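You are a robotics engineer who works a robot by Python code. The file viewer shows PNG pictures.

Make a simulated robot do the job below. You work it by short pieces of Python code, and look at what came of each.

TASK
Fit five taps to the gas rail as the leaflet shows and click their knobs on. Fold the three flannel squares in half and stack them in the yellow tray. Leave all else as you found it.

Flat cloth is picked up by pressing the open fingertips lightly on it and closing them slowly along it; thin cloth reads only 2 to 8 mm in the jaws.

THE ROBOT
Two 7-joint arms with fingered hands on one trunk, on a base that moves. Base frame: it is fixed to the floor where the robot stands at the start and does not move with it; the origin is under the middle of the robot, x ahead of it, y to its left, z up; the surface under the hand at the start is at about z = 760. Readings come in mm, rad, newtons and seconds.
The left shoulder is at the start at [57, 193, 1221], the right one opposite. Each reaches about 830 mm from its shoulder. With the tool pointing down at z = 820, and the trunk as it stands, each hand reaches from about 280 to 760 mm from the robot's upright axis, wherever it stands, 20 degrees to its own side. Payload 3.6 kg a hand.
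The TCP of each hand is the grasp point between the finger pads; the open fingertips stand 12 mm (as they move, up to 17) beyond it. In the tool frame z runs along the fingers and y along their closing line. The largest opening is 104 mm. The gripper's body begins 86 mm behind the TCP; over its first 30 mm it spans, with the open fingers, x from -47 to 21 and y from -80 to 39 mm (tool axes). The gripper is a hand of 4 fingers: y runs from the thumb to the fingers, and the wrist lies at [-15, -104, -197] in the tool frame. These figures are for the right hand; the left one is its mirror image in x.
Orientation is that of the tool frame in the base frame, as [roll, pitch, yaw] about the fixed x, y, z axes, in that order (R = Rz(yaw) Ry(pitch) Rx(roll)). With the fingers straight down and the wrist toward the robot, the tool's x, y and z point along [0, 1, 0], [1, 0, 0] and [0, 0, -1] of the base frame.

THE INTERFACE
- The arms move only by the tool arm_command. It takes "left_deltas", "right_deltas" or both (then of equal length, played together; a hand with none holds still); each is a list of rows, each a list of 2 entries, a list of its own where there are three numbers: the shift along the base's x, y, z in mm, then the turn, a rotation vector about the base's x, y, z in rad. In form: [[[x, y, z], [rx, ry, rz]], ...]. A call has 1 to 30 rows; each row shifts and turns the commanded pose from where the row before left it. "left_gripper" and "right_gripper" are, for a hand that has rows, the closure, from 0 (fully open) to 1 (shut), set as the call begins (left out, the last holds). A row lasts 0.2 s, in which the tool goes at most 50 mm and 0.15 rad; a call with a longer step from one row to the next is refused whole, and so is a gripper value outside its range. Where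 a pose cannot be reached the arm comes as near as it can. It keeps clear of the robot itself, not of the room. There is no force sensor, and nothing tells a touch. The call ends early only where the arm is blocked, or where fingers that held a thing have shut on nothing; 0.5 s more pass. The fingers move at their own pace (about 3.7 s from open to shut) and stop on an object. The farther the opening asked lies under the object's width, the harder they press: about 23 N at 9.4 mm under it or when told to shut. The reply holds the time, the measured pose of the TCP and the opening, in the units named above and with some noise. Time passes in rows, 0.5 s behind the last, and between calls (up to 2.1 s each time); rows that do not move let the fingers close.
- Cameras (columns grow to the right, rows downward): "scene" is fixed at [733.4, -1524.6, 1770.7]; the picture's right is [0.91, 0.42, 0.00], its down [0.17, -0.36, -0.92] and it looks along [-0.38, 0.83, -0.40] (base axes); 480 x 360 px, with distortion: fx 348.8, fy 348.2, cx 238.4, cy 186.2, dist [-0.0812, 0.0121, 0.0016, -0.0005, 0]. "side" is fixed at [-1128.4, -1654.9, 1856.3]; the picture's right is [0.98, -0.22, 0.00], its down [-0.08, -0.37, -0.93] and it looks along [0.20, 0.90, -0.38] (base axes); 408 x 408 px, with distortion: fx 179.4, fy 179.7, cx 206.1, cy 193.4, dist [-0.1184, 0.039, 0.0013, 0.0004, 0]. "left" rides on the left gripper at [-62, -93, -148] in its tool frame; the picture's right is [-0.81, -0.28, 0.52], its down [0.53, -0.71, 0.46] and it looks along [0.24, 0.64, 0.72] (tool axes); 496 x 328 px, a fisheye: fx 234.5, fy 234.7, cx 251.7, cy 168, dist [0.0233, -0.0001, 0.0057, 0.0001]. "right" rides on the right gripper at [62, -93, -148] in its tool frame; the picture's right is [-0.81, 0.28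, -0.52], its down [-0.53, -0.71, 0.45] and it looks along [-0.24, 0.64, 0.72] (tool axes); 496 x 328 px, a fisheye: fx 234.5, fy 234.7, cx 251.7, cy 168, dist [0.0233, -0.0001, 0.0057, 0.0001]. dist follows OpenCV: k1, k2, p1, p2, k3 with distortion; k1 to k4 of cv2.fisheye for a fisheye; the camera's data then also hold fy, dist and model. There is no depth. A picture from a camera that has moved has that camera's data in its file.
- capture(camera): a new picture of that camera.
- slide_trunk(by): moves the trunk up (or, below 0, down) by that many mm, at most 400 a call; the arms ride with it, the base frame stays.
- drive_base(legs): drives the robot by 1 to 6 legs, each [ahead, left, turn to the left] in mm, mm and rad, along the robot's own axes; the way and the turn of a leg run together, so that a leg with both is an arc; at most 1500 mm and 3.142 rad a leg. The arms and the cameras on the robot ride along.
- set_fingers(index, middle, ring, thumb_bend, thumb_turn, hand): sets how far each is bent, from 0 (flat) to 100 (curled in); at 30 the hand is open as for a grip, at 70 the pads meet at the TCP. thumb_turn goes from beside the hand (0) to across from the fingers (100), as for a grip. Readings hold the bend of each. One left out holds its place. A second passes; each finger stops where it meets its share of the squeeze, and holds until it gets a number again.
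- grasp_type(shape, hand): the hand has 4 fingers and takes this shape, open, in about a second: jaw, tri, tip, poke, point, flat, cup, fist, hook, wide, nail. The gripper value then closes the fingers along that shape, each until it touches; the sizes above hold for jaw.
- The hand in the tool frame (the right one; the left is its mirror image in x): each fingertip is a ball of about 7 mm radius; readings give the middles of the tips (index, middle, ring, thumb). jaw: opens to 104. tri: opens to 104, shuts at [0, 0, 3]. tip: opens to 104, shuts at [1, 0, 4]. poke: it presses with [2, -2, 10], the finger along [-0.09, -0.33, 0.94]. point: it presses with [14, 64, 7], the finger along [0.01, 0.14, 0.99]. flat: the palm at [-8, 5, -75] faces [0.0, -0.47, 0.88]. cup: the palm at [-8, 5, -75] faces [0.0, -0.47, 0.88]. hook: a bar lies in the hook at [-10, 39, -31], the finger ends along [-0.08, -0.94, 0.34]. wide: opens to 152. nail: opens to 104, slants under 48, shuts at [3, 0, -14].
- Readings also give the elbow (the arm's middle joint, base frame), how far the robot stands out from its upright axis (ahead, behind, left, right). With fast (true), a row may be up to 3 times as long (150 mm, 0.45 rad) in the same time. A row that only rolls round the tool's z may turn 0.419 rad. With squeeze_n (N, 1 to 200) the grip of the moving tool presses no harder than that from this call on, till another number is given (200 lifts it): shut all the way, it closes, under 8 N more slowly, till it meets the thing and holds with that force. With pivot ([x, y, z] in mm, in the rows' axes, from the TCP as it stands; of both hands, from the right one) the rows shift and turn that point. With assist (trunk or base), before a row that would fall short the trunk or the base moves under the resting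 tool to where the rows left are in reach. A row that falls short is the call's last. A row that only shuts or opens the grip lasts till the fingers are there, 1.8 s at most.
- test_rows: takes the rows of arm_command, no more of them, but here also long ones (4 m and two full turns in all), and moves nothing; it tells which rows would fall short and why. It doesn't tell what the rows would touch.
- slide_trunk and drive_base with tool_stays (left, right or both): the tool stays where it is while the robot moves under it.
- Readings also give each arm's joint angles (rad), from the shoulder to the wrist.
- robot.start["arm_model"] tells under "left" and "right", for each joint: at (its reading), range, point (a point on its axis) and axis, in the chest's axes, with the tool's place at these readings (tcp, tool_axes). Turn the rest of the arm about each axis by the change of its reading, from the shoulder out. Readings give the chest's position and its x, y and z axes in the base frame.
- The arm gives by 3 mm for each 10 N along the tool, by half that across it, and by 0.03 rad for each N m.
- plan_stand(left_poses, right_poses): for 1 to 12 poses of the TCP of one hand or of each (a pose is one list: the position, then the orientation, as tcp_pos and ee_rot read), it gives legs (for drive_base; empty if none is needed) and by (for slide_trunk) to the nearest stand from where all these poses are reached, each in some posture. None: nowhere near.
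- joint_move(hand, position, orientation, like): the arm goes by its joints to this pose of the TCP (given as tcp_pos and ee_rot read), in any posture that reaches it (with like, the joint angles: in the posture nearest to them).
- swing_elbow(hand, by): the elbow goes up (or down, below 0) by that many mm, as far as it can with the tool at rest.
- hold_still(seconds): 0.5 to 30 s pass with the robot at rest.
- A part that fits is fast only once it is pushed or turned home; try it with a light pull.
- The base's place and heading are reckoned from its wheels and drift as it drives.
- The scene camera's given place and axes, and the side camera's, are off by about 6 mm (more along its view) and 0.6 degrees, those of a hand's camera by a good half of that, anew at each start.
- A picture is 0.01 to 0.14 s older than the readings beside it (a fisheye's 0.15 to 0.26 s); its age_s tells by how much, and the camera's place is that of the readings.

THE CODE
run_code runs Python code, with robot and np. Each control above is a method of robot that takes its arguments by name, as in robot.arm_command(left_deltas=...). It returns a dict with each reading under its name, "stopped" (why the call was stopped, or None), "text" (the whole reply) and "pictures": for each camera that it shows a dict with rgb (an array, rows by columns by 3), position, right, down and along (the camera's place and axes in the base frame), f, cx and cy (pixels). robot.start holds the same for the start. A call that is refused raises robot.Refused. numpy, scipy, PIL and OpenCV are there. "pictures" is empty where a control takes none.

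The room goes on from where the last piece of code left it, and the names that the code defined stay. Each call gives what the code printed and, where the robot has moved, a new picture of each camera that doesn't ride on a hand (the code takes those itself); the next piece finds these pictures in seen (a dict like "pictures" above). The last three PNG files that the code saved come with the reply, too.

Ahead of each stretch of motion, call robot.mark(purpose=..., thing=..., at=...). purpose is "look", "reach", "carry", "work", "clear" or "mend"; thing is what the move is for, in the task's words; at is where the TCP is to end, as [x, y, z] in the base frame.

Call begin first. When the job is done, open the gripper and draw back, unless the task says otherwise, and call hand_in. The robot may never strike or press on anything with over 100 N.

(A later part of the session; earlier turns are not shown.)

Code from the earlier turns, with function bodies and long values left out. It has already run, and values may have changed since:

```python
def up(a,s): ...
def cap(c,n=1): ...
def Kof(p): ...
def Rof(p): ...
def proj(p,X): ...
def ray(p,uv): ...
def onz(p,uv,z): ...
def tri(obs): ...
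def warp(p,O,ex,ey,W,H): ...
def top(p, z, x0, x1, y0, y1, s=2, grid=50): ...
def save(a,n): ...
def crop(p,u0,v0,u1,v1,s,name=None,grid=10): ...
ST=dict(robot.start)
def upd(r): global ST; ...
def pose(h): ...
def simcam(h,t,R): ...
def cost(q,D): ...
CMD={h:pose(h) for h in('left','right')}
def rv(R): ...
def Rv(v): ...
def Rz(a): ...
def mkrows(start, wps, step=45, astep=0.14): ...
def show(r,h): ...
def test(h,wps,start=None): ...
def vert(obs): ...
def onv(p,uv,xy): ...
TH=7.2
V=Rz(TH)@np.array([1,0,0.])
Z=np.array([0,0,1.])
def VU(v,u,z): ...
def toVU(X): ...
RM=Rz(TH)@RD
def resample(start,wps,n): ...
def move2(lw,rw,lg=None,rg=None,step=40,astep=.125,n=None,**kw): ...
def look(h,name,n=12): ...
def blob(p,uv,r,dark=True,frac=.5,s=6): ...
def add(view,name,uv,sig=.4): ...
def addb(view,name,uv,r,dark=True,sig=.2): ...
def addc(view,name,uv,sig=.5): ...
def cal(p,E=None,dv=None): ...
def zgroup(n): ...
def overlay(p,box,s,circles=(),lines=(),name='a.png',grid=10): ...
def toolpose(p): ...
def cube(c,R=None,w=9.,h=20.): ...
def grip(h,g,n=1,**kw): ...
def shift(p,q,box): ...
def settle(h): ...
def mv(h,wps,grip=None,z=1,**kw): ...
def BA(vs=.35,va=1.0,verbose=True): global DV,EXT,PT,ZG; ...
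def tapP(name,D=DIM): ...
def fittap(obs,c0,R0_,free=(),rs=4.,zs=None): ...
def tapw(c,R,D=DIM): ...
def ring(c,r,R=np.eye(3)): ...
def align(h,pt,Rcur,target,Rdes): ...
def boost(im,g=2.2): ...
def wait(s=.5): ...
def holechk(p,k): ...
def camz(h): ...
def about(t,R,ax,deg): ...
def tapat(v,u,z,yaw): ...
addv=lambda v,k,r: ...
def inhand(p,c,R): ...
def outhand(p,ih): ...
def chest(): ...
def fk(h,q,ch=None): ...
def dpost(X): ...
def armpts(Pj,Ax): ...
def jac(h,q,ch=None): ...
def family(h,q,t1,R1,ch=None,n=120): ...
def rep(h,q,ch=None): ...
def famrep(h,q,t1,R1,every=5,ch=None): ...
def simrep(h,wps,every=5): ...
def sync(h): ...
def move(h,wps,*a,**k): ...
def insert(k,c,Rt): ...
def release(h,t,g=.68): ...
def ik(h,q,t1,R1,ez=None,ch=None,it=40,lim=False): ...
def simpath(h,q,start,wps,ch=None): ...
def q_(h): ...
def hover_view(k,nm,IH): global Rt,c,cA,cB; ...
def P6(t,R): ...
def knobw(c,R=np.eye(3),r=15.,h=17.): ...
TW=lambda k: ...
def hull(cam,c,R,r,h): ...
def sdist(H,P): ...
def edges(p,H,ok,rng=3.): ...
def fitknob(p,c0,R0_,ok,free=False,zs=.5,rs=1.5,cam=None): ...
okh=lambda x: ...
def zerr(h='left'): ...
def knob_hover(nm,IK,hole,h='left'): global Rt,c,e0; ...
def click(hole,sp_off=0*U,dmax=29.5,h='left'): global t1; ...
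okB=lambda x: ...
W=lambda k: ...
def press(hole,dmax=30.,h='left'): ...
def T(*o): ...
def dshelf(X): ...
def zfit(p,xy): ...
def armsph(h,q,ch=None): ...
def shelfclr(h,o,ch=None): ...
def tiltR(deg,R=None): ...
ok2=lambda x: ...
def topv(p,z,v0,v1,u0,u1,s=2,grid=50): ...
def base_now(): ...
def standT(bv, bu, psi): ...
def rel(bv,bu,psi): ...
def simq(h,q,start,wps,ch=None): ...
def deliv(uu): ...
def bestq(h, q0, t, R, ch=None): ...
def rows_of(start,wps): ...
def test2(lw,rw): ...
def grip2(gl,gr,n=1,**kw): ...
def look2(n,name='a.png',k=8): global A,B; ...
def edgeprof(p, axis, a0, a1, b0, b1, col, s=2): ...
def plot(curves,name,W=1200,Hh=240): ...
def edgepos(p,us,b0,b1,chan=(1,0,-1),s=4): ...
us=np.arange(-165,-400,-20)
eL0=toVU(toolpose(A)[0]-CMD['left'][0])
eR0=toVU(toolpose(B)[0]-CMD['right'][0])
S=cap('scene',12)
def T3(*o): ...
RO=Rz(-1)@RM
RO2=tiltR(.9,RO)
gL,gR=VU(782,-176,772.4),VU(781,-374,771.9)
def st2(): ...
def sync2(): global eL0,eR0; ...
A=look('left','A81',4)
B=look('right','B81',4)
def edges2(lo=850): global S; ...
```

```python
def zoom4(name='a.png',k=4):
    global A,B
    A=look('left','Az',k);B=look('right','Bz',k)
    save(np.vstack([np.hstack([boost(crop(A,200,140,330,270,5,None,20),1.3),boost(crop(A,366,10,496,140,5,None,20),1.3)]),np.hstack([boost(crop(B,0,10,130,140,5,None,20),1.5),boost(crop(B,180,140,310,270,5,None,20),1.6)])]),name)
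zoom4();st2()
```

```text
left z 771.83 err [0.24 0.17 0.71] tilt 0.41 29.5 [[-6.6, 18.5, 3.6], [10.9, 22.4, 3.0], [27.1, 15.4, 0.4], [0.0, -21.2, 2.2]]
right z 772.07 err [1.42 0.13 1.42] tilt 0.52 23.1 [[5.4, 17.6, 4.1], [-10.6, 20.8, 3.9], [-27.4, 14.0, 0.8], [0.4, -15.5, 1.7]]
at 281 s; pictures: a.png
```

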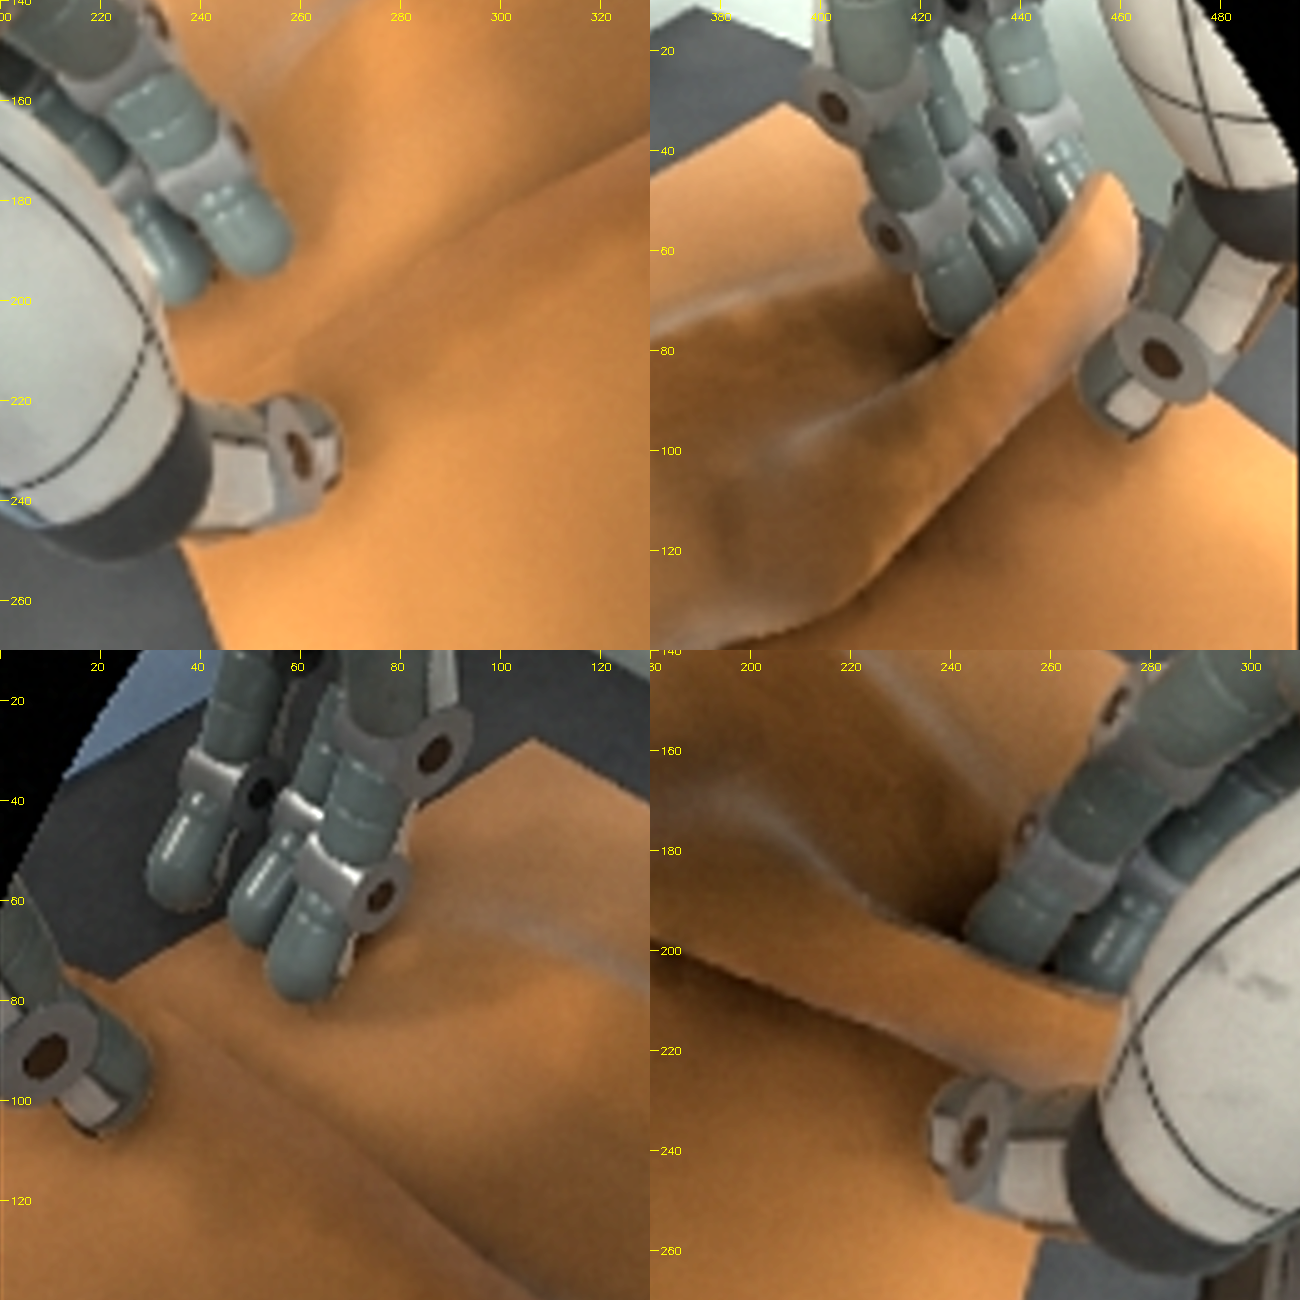

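```python
robot.mark(purpose='mend',thing='orange flannel square',at=list(CMD['left'][0]+14*Z))
r=move2([(CMD['left'][0]+14*Z,None)],[(CMD['right'][0],None)],rg=1.0,n=2,squeeze_n=7)
grip2(.2,1.0,n=1,squeeze_n=7);wait();st2()
look2(83,k=2);edges2()
zoom4('b.png',2)
save(np.hstack([boost(topv(p,762,620,940,-440,-110,1.5),1.3) for p in (A,B,S)]),'c.png')
```

```text
left t=281.6 stopped: None tcp [797.1 -76.2 785.4] err [-0.39  0.24  0.28] rot err [-0.01  0.02  0.11] grip 45.9
right t=281.6 stopped: None tcp [ 822.9 -273.5  771.5] err [ 1.12 -0.25  0.86] rot err [-0.12  0.01 -0.12] grip 19.5
left t=282.9 stopped: None tcp [797.1 -76.1 785.8] err [-0.39  0.34  0.68] rot err [-0.01  0.02  0.11] grip 83.2
right t=282.9 stopped: None tcp [ 822.9 -273.4  771.6] err [ 1.12 -0.15  0.96] rot err [-0.12  0.01 -0.12] grip 12.9
[[-5.9, 49.2, 4.3], [10.7, 47.4, 4.4], [27.5, 48.6, -0.6], [-0.5, -50.1, 3.4]] [[6.0, 9.6, 3.2], [-10.8, 13.7, 3.2], [-27.3, 9.8, 1.1], [1.4, -6.9, 1.0]]
left z 785.19 err [-0.06 -0.18  0.07] tilt 0.32 83.2 [[-5.9, 49.2, 4.3], [10.7, 47.4, 4.4], [27.5, 48.6, -0.6], [-0.5, -50.1, 3.4]]
right z 771.98 err [1.45 0.21 1.34] tilt 0.52 11.6 [[6.0, 9.6, 3.2], [-11.2, 12.1, 3.8], [-27.2, 8.4, 1.3], [1.4, -6.9, 1.0]]
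far [895. 895. 895. 896. 896. 895.] [891. 887. 882. 878.]
near [670. 672. 676. 678. 679. 680. 680. 684. 685. 687. 688. 688.]
at 283 s; pictures: scene, side, a.png, b.png, c.png
```

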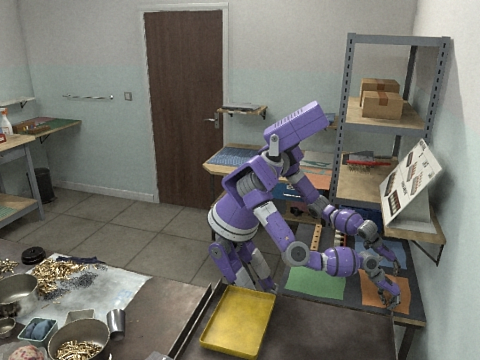

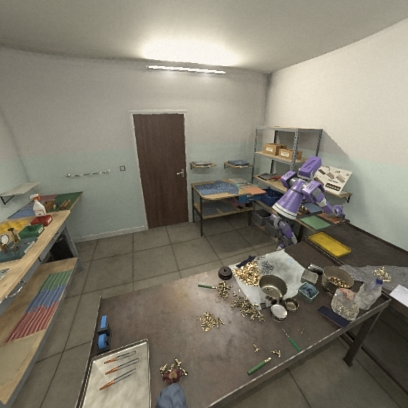

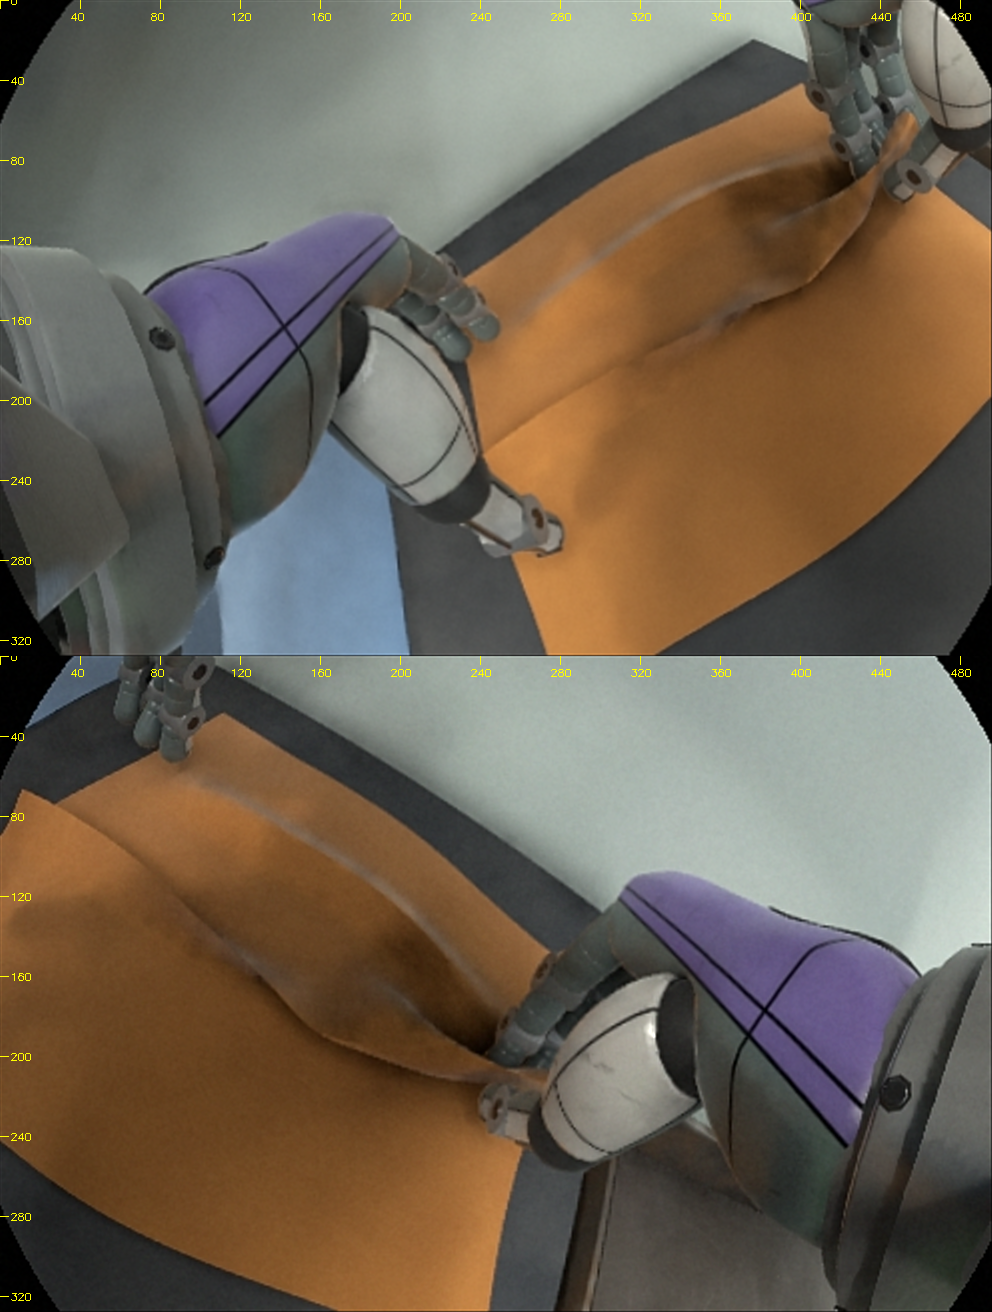

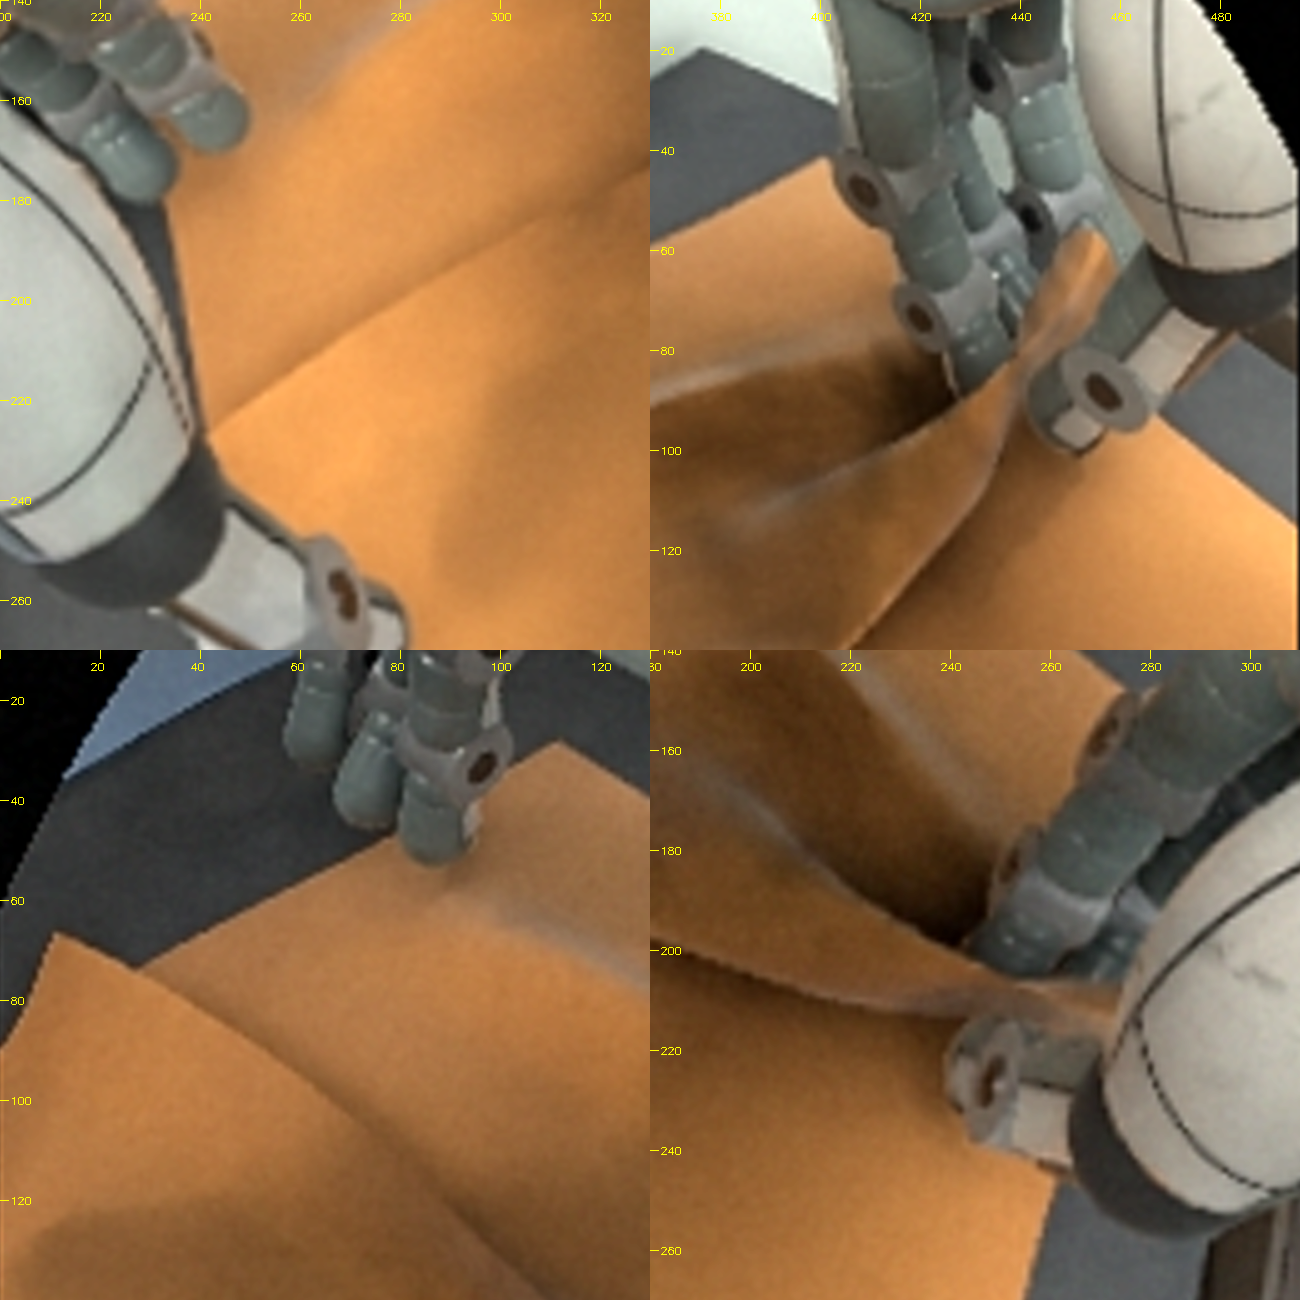

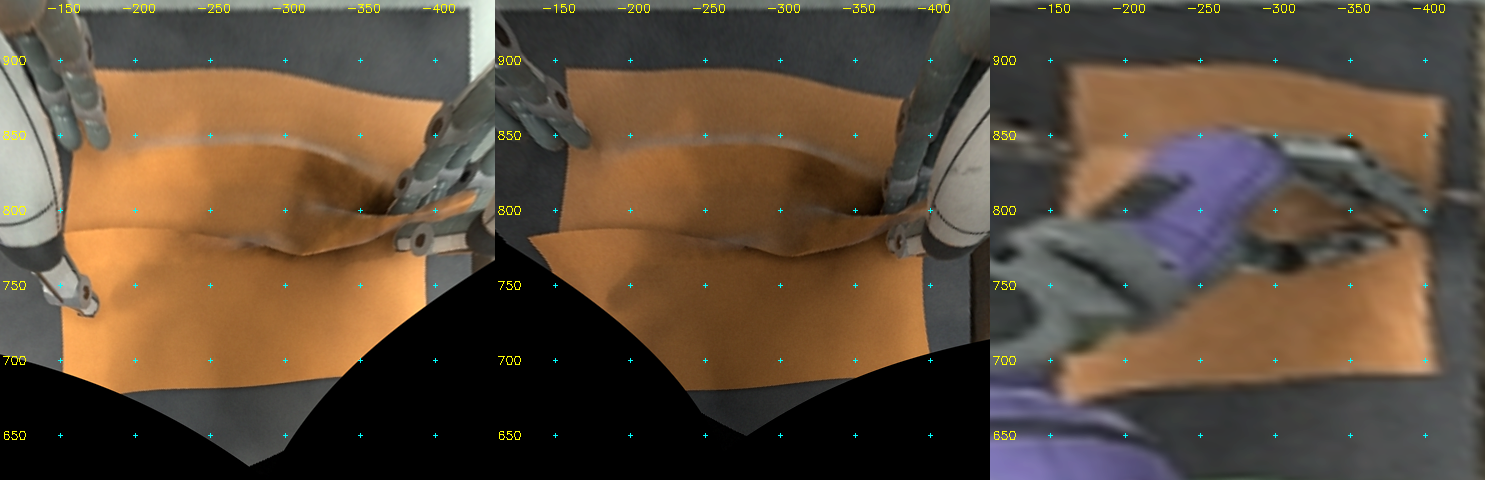

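```python
print('crest',toVU(T3((A,(241.5,227.7)),(B,(11,66.5)))))
gL=VU(782,-179,771.0)
robot.mark(purpose='work',thing='orange flannel square',at=list(gL))
r=move('left',[(gL+4*Z,tiltR(.4,RO),10),(gL,None,2)]);st2()
r=grip('left',1.0,squeeze_n=7);st2()
look2(84,k=2);edges2(840)
zoom4('b.png',2)
save(np.hstack([boost(topv(p,762,620,940,-440,-110,1.5),1.3) for p in (A,B,S)]),'c.png')
```

```text
crest [ 765.   -167.82  792.87]
left t=284.6 stopped: None tcp [798.3 -79.5 772.6] err [0.03 0.08 1.6 ] rot err [ 0.   -0.09  0.11] grip 82.9
left z 772.18 err [ 0.32 -0.58  1.18] tilt 0.44 82.9 [[-5.9, 49.2, 4.3], [10.7, 47.4, 4.4], [27.5, 48.6, -0.6], [-0.5, -50.1, 3.4]]
right z 772.00 err [1.25 0.11 1.36] tilt 0.52 11.5 [[6.0, 9.6, 3.2], [-11.2, 12.1, 3.8], [-26.8, 7.0, 0.5], [0.6, -6.0, 0.7]]
left t=289.2 stopped: None tcp [798.8 -79.3 774.6] err [0.53 0.28 3.6 ] rot err [ 0.02 -0.21  0.11] grip 1.5
[[-6.6, 16.5, 4.0], [11.0, 11.1, 4.4], [27.3, 6.1, 1.1], [1.2, -4.0, 3.5]]
left z 774.14 err [ 0.79 -0.27  3.14] tilt 0.53 1.5 [[-6.6, 16.5, 4.0], [11.0, 11.1, 4.4], [27.3, 6.1, 1.1], [1.2, -4.0, 3.5]]
right z 771.87 err [0.88 0.11 1.23] tilt 0.50 11.3 [[6.0, 9.6, 3.2], [-11.2, 12.1, 3.8], [-26.8, 7.0, 0.5], [0.6, -6.0, 0.7]]
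far [873. 875. 880. 881. 883. 883.] [881. 878. 875. 873.]
near [644. 700. 723. 698. 696. 694. 692. 693. 693. 692. 691. 688.]
at 291 s; pictures: scene, side, a.png, b.png, c.png
```

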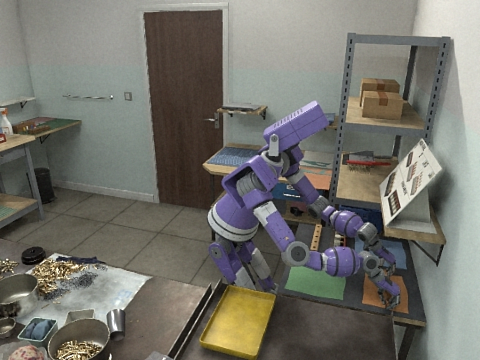

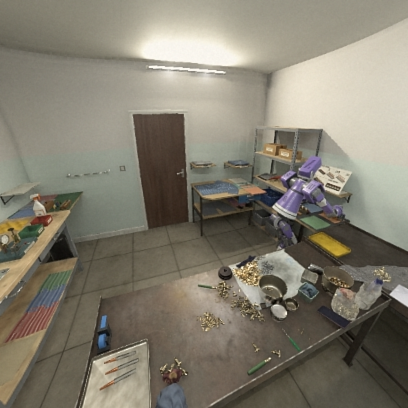

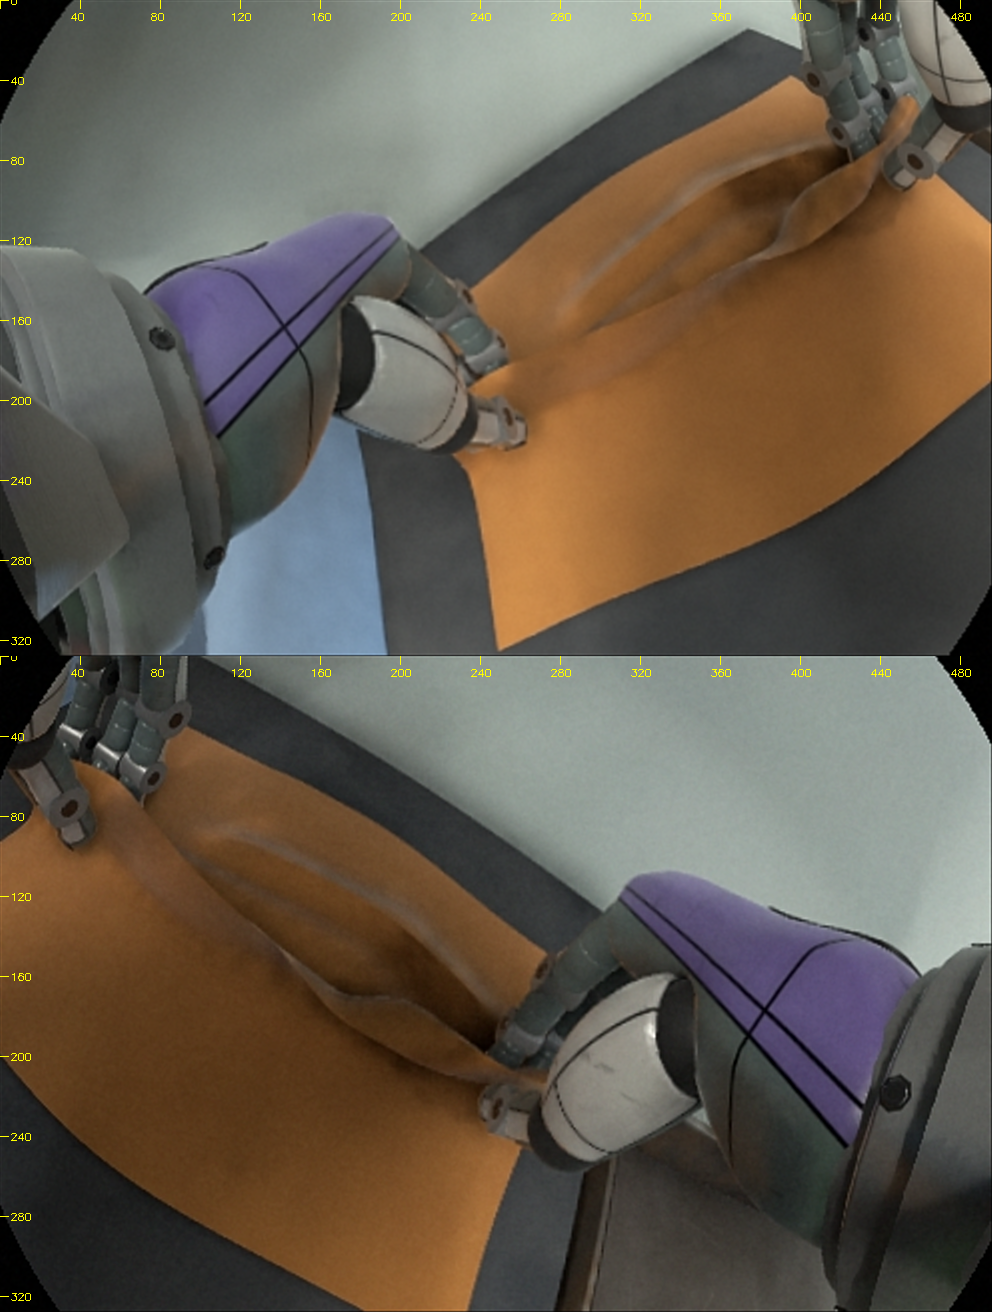

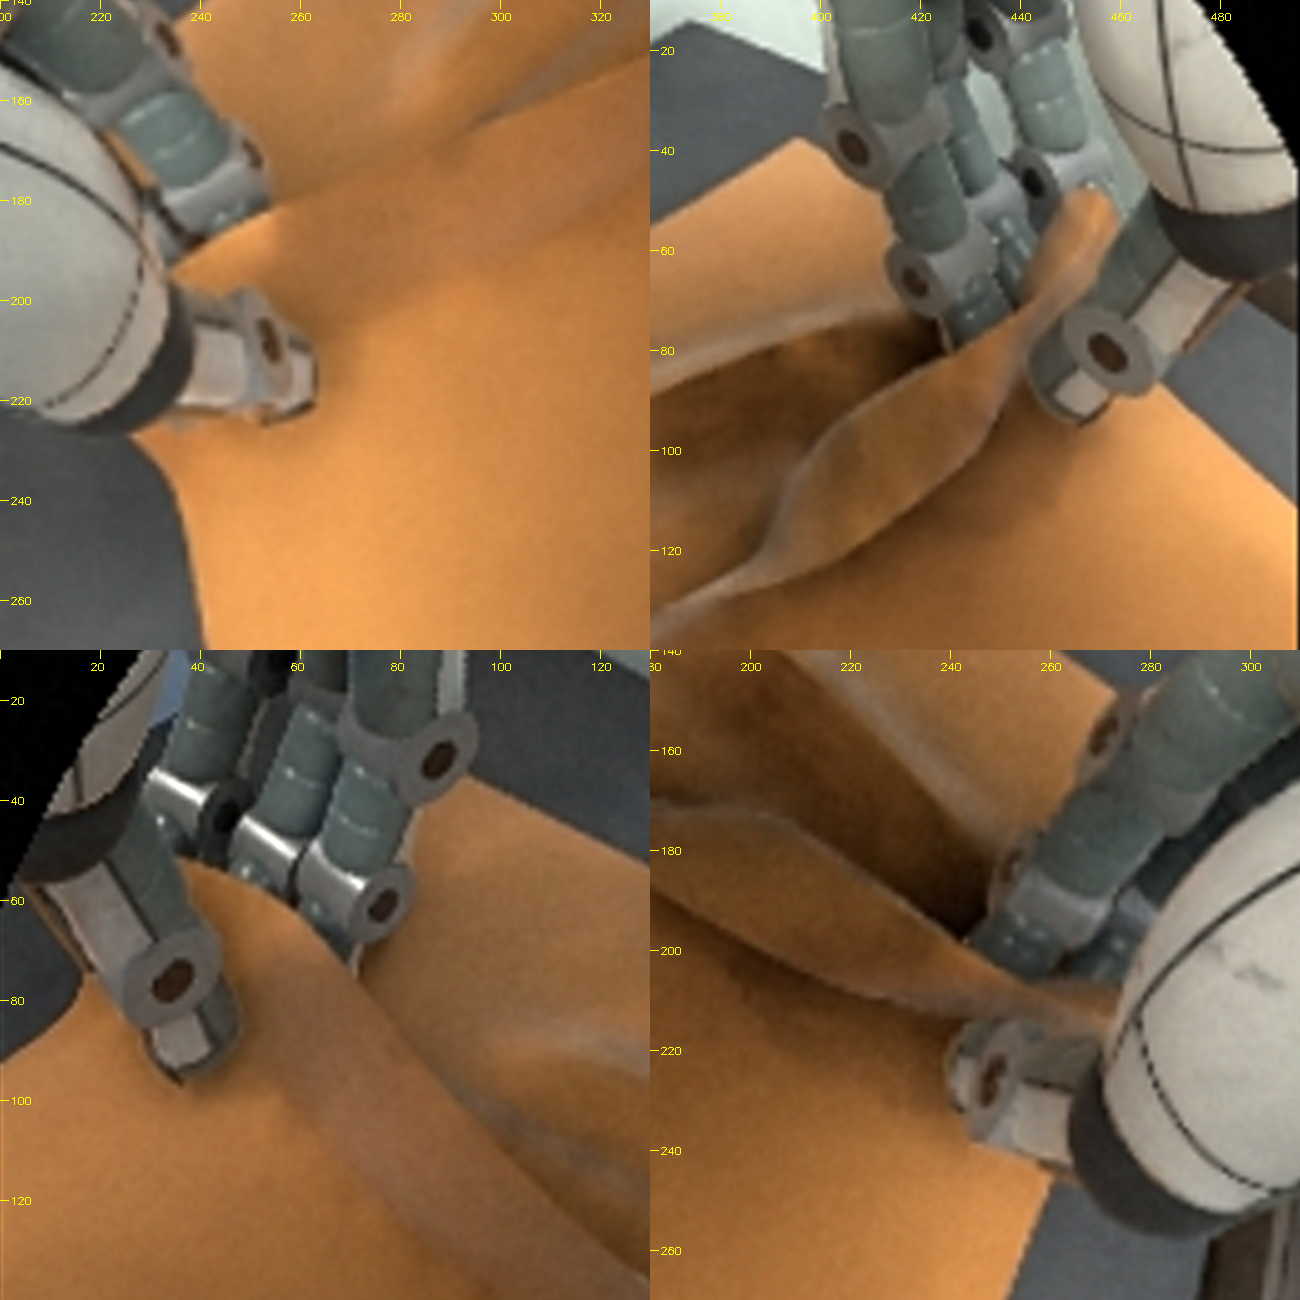

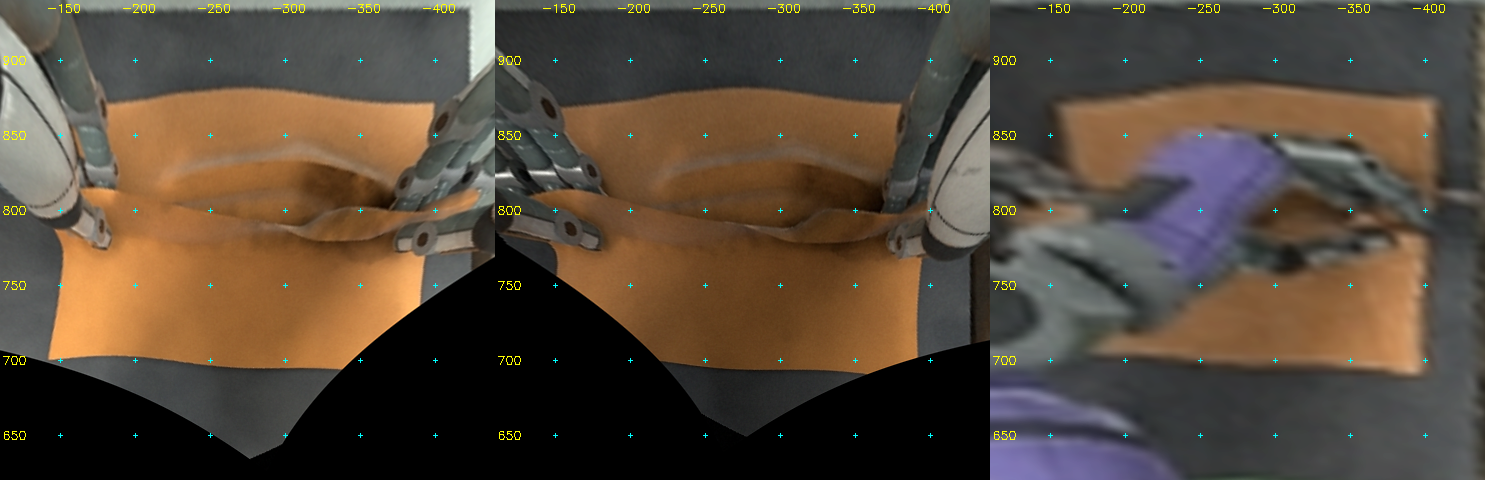

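```python
robot.mark(purpose='work',thing='orange flannel square',at=list(CMD['right'][0]+35*Z))
tl,tr=CMD['left'][0],CMD['right'][0]
r=move2([(tl+35*Z-4*V,None)],[(tr+35*Z-4*V,None)],n=6,squeeze_n=10);wait();st2()
look2(85,k=2)
S=cap('scene',4);S['h']='scene';crop(S,335,245,430,325,10,'b.png')
```

```text
left t=292.9 stopped: None tcp [793.6 -79.8 806.3] err [-0.7   0.28  0.3 ] rot err [-0.   -0.04  0.11] grip 0.6
right t=292.9 stopped: None tcp [ 818.3 -273.9  806.7] err [ 0.49 -0.14  1.06] rot err [-0.12  0.01 -0.12] grip 6.4
left z 805.80 err [-0.27 -0.32 -0.2 ] tilt 0.33 0.6 [[-5.9, 15.4, 4.4], [12.2, 11.8, 5.8], [27.3, 6.1, 1.1], [0.4, -3.7, 2.4]]
right z 806.63 err [ 0.52 -0.03  0.98] tilt 0.44 6.4 [[7.4, 8.9, 3.7], [-9.9, 8.7, 3.6], [-26.7, 5.4, -0.3], [0.2, -5.0, 1.2]]
at 293 s; pictures: scene, side, a.png, b.png
```

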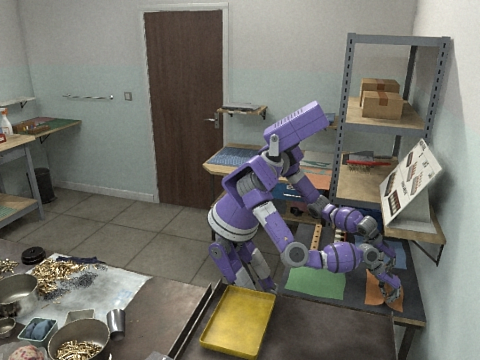

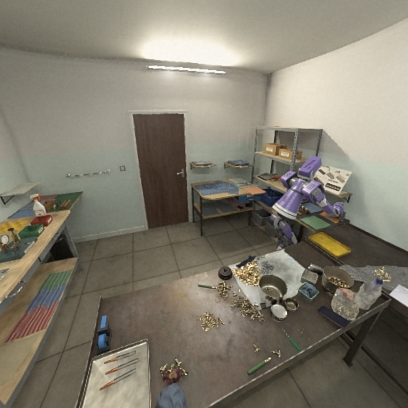

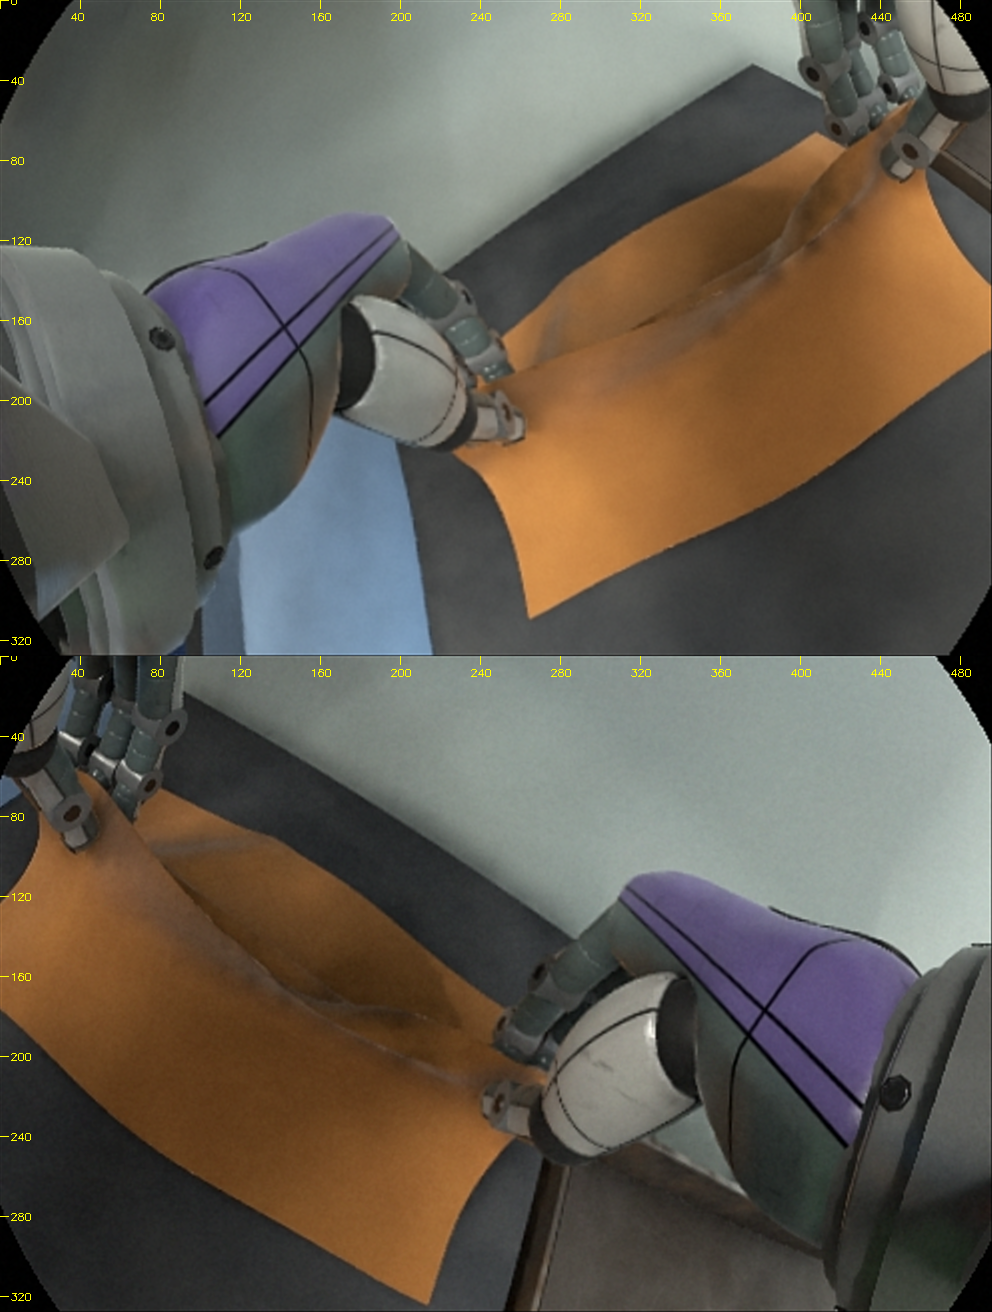

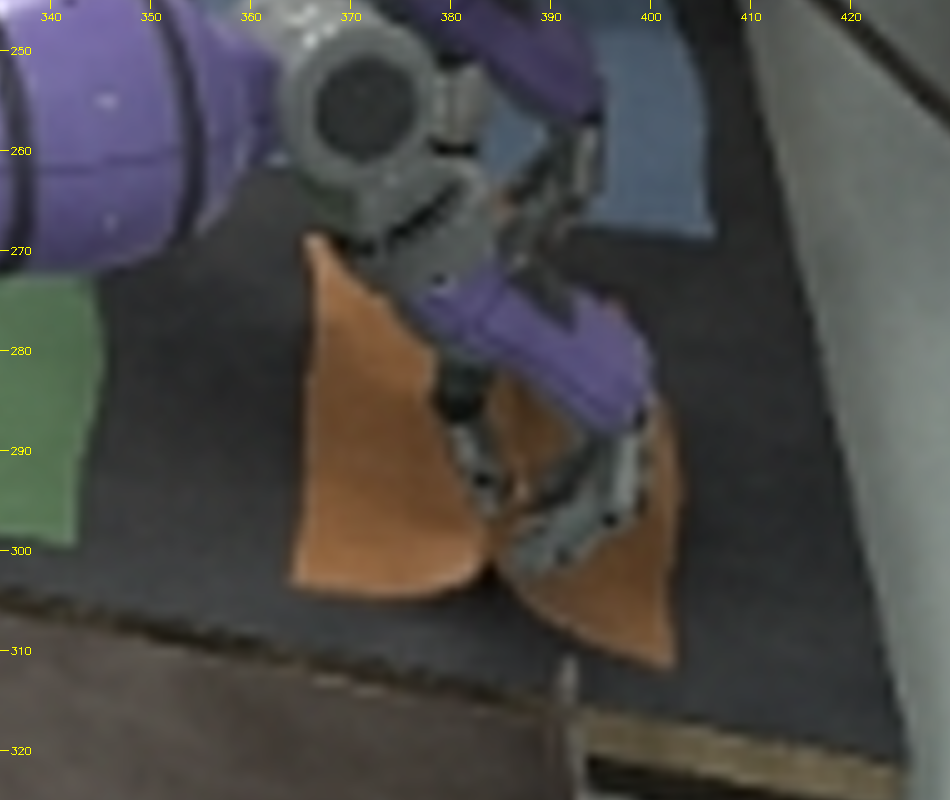

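```python
tl,tr=CMD['left'][0],CMD['right'][0]
dd=[VU(-12,0,35),VU(-40,0,68),VU(-85,0,92),VU(-120,0,100)]
robot.mark(purpose='work',thing='orange flannel square',at=list(tr+dd[-1]))
r=move2([(tl+d,None) for d in dd],[(tr+d,None) for d in dd],n=10);wait();st2()
look2(86,k=2)
S=cap('scene',4);S['h']='scene';crop(S,320,225,415,315,10,'b.png')
```

```text
left t=295.8 stopped: None tcp [674.3 -94.7 905.6] err [-0.95  0.42 -0.4 ] rot err [-0.   -0.04  0.11] grip 0.6
right t=295.8 stopped: None tcp [ 698.7 -289.4  906.5] err [-0.06 -0.6   0.86] rot err [-0.11 -0.1  -0.11] grip 6.4
left z 906.16 err [-0.34 -0.19  0.16] tilt 0.31 0.6 [[-5.9, 15.4, 4.4], [12.2, 11.8, 5.8], [27.3, 6.1, 1.1], [0.4, -3.7, 2.4]]
right z 906.54 err [ 0.36 -0.11  0.89] tilt 0.42 6.4 [[7.4, 8.9, 3.7], [-9.7, 8.7, 2.7], [-26.7, 5.4, -0.3], [0.2, -5.0, 1.2]]
at 297 s; pictures: scene, side, a.png, b.png
```

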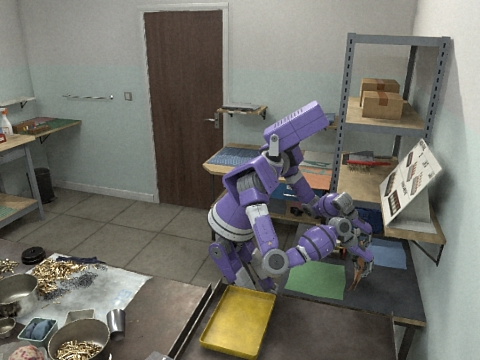

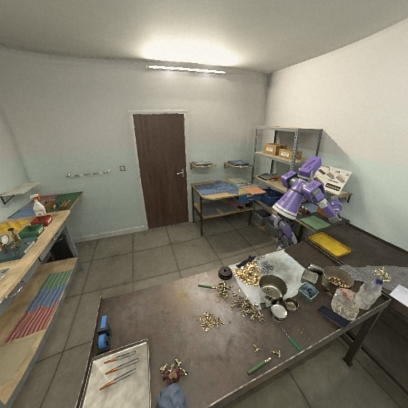

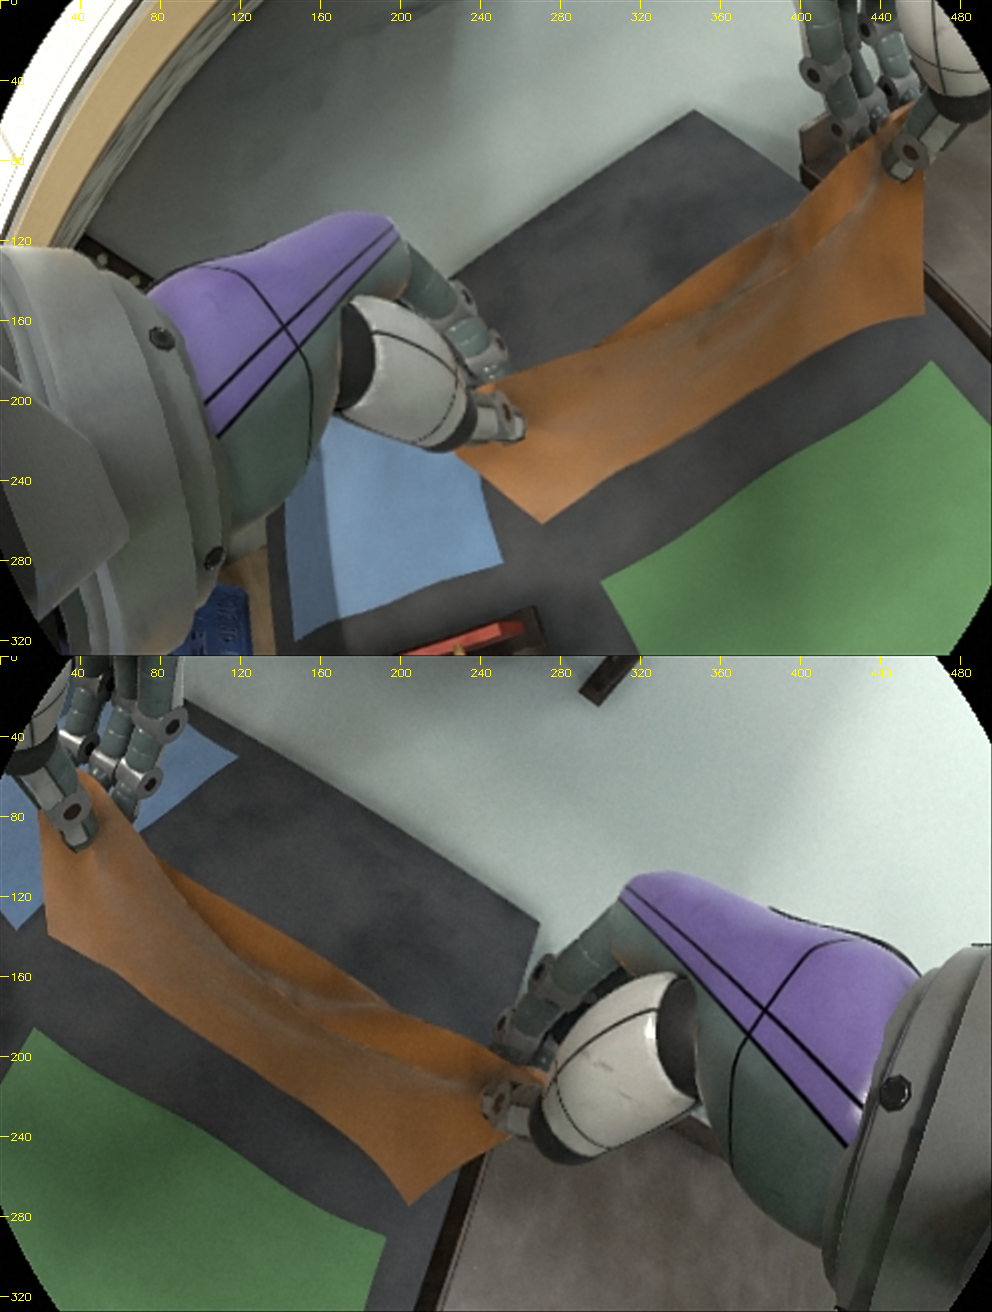

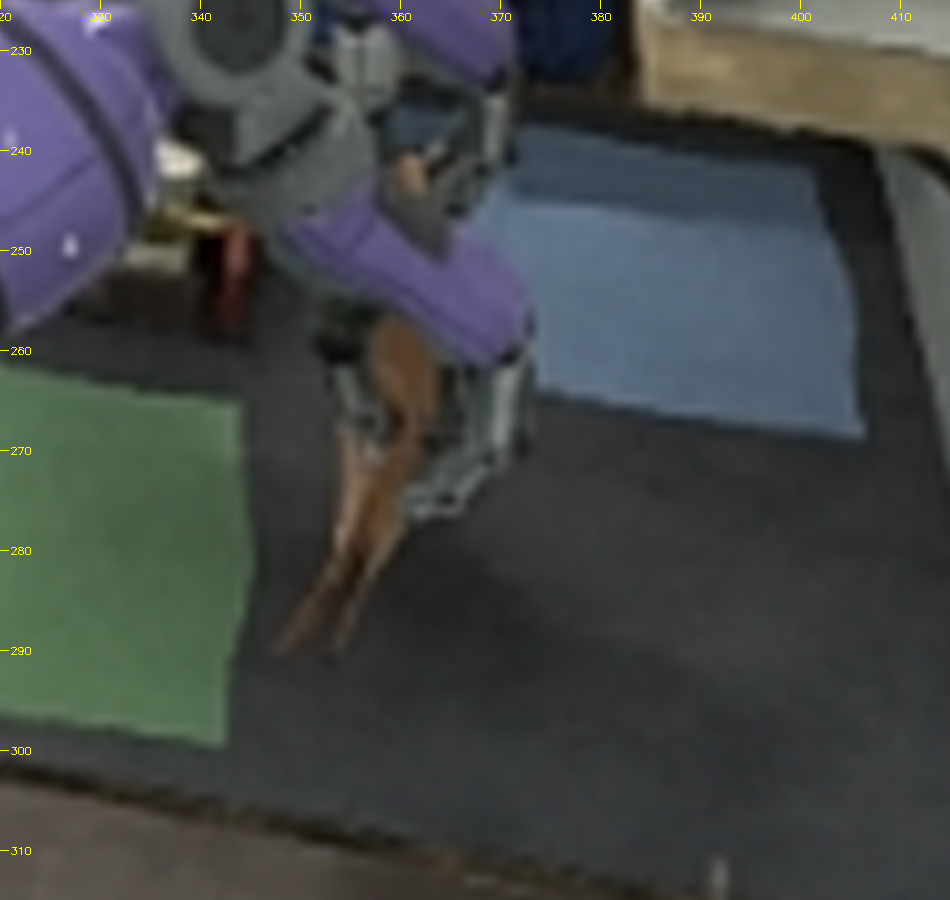

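```python
print(toVU(T3((A,(271,261)),(B,(24.5,139)))),toVU(T3((A,(461.5,157)),(B,(204,273.5)))))
def legs_to(path):
    b,hd=base_now();out=[]
    for bv,bu,psi in path:
        d=Rz(-hd)@(VU(bv,bu,0)-b);th=np.radians(TH+psi-hd)
        if abs(th)>1e-3:
            Am=np.array([[np.sin(th),-(1-np.cos(th))],[1-np.cos(th),np.sin(th)]])/th;d[:2]=np.linalg.solve(Am,d[:2])
        out.append([float(d[0]),float(d[1]),float(th)]);b,hd=VU(bv,bu,0),TH+psi
    return out
def drive(path,purpose,thing):
    b,hd=base_now();bv,bu,psi=path[-1]
    robot.mark(purpose=purpose,thing=thing,at=list(VU(bv,bu,0)+Rz(TH+psi-hd)@(CMD['right'][0]-b)))
    L=legs_to(path);print(np.round(L,2).tolist())
    r=upd(robot.drive_base(legs=L));print(r['stopped'],r['time']);wait();sync2()
    b,hd=base_now();print('base',toVU(b).round(1),round(hd-TH,1),'L',toVU(CMD['left'][0]).round(1),'R',toVU(CMD['right'][0]).round(1),ST['left_grip_width'],ST['right_grip_width'])
b,hd=base_now()
drive([(-30,-185,hd-TH),(-150,-210,-35)],'carry','orange flannel square')
look2(87,k=3)
S=cap('scene',6);S['h']='scene';crop(S,180,200,340,360,6,'b.png')
```

```text
[ 642.58 -143.63  813.35] [ 626.   -387.29  806.19]
[[-194.75, -22.2, -0.0], [-103.93, -67.23, -0.48]]
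None 300.4
base [-144.9 -207.1    0. ] -35.2 L [ 294.1 -431.4  905.7] R [ 201.6 -604.   906.6] 0.6 6.4
at 302 s; pictures: scene, side, a.png, b.png
```

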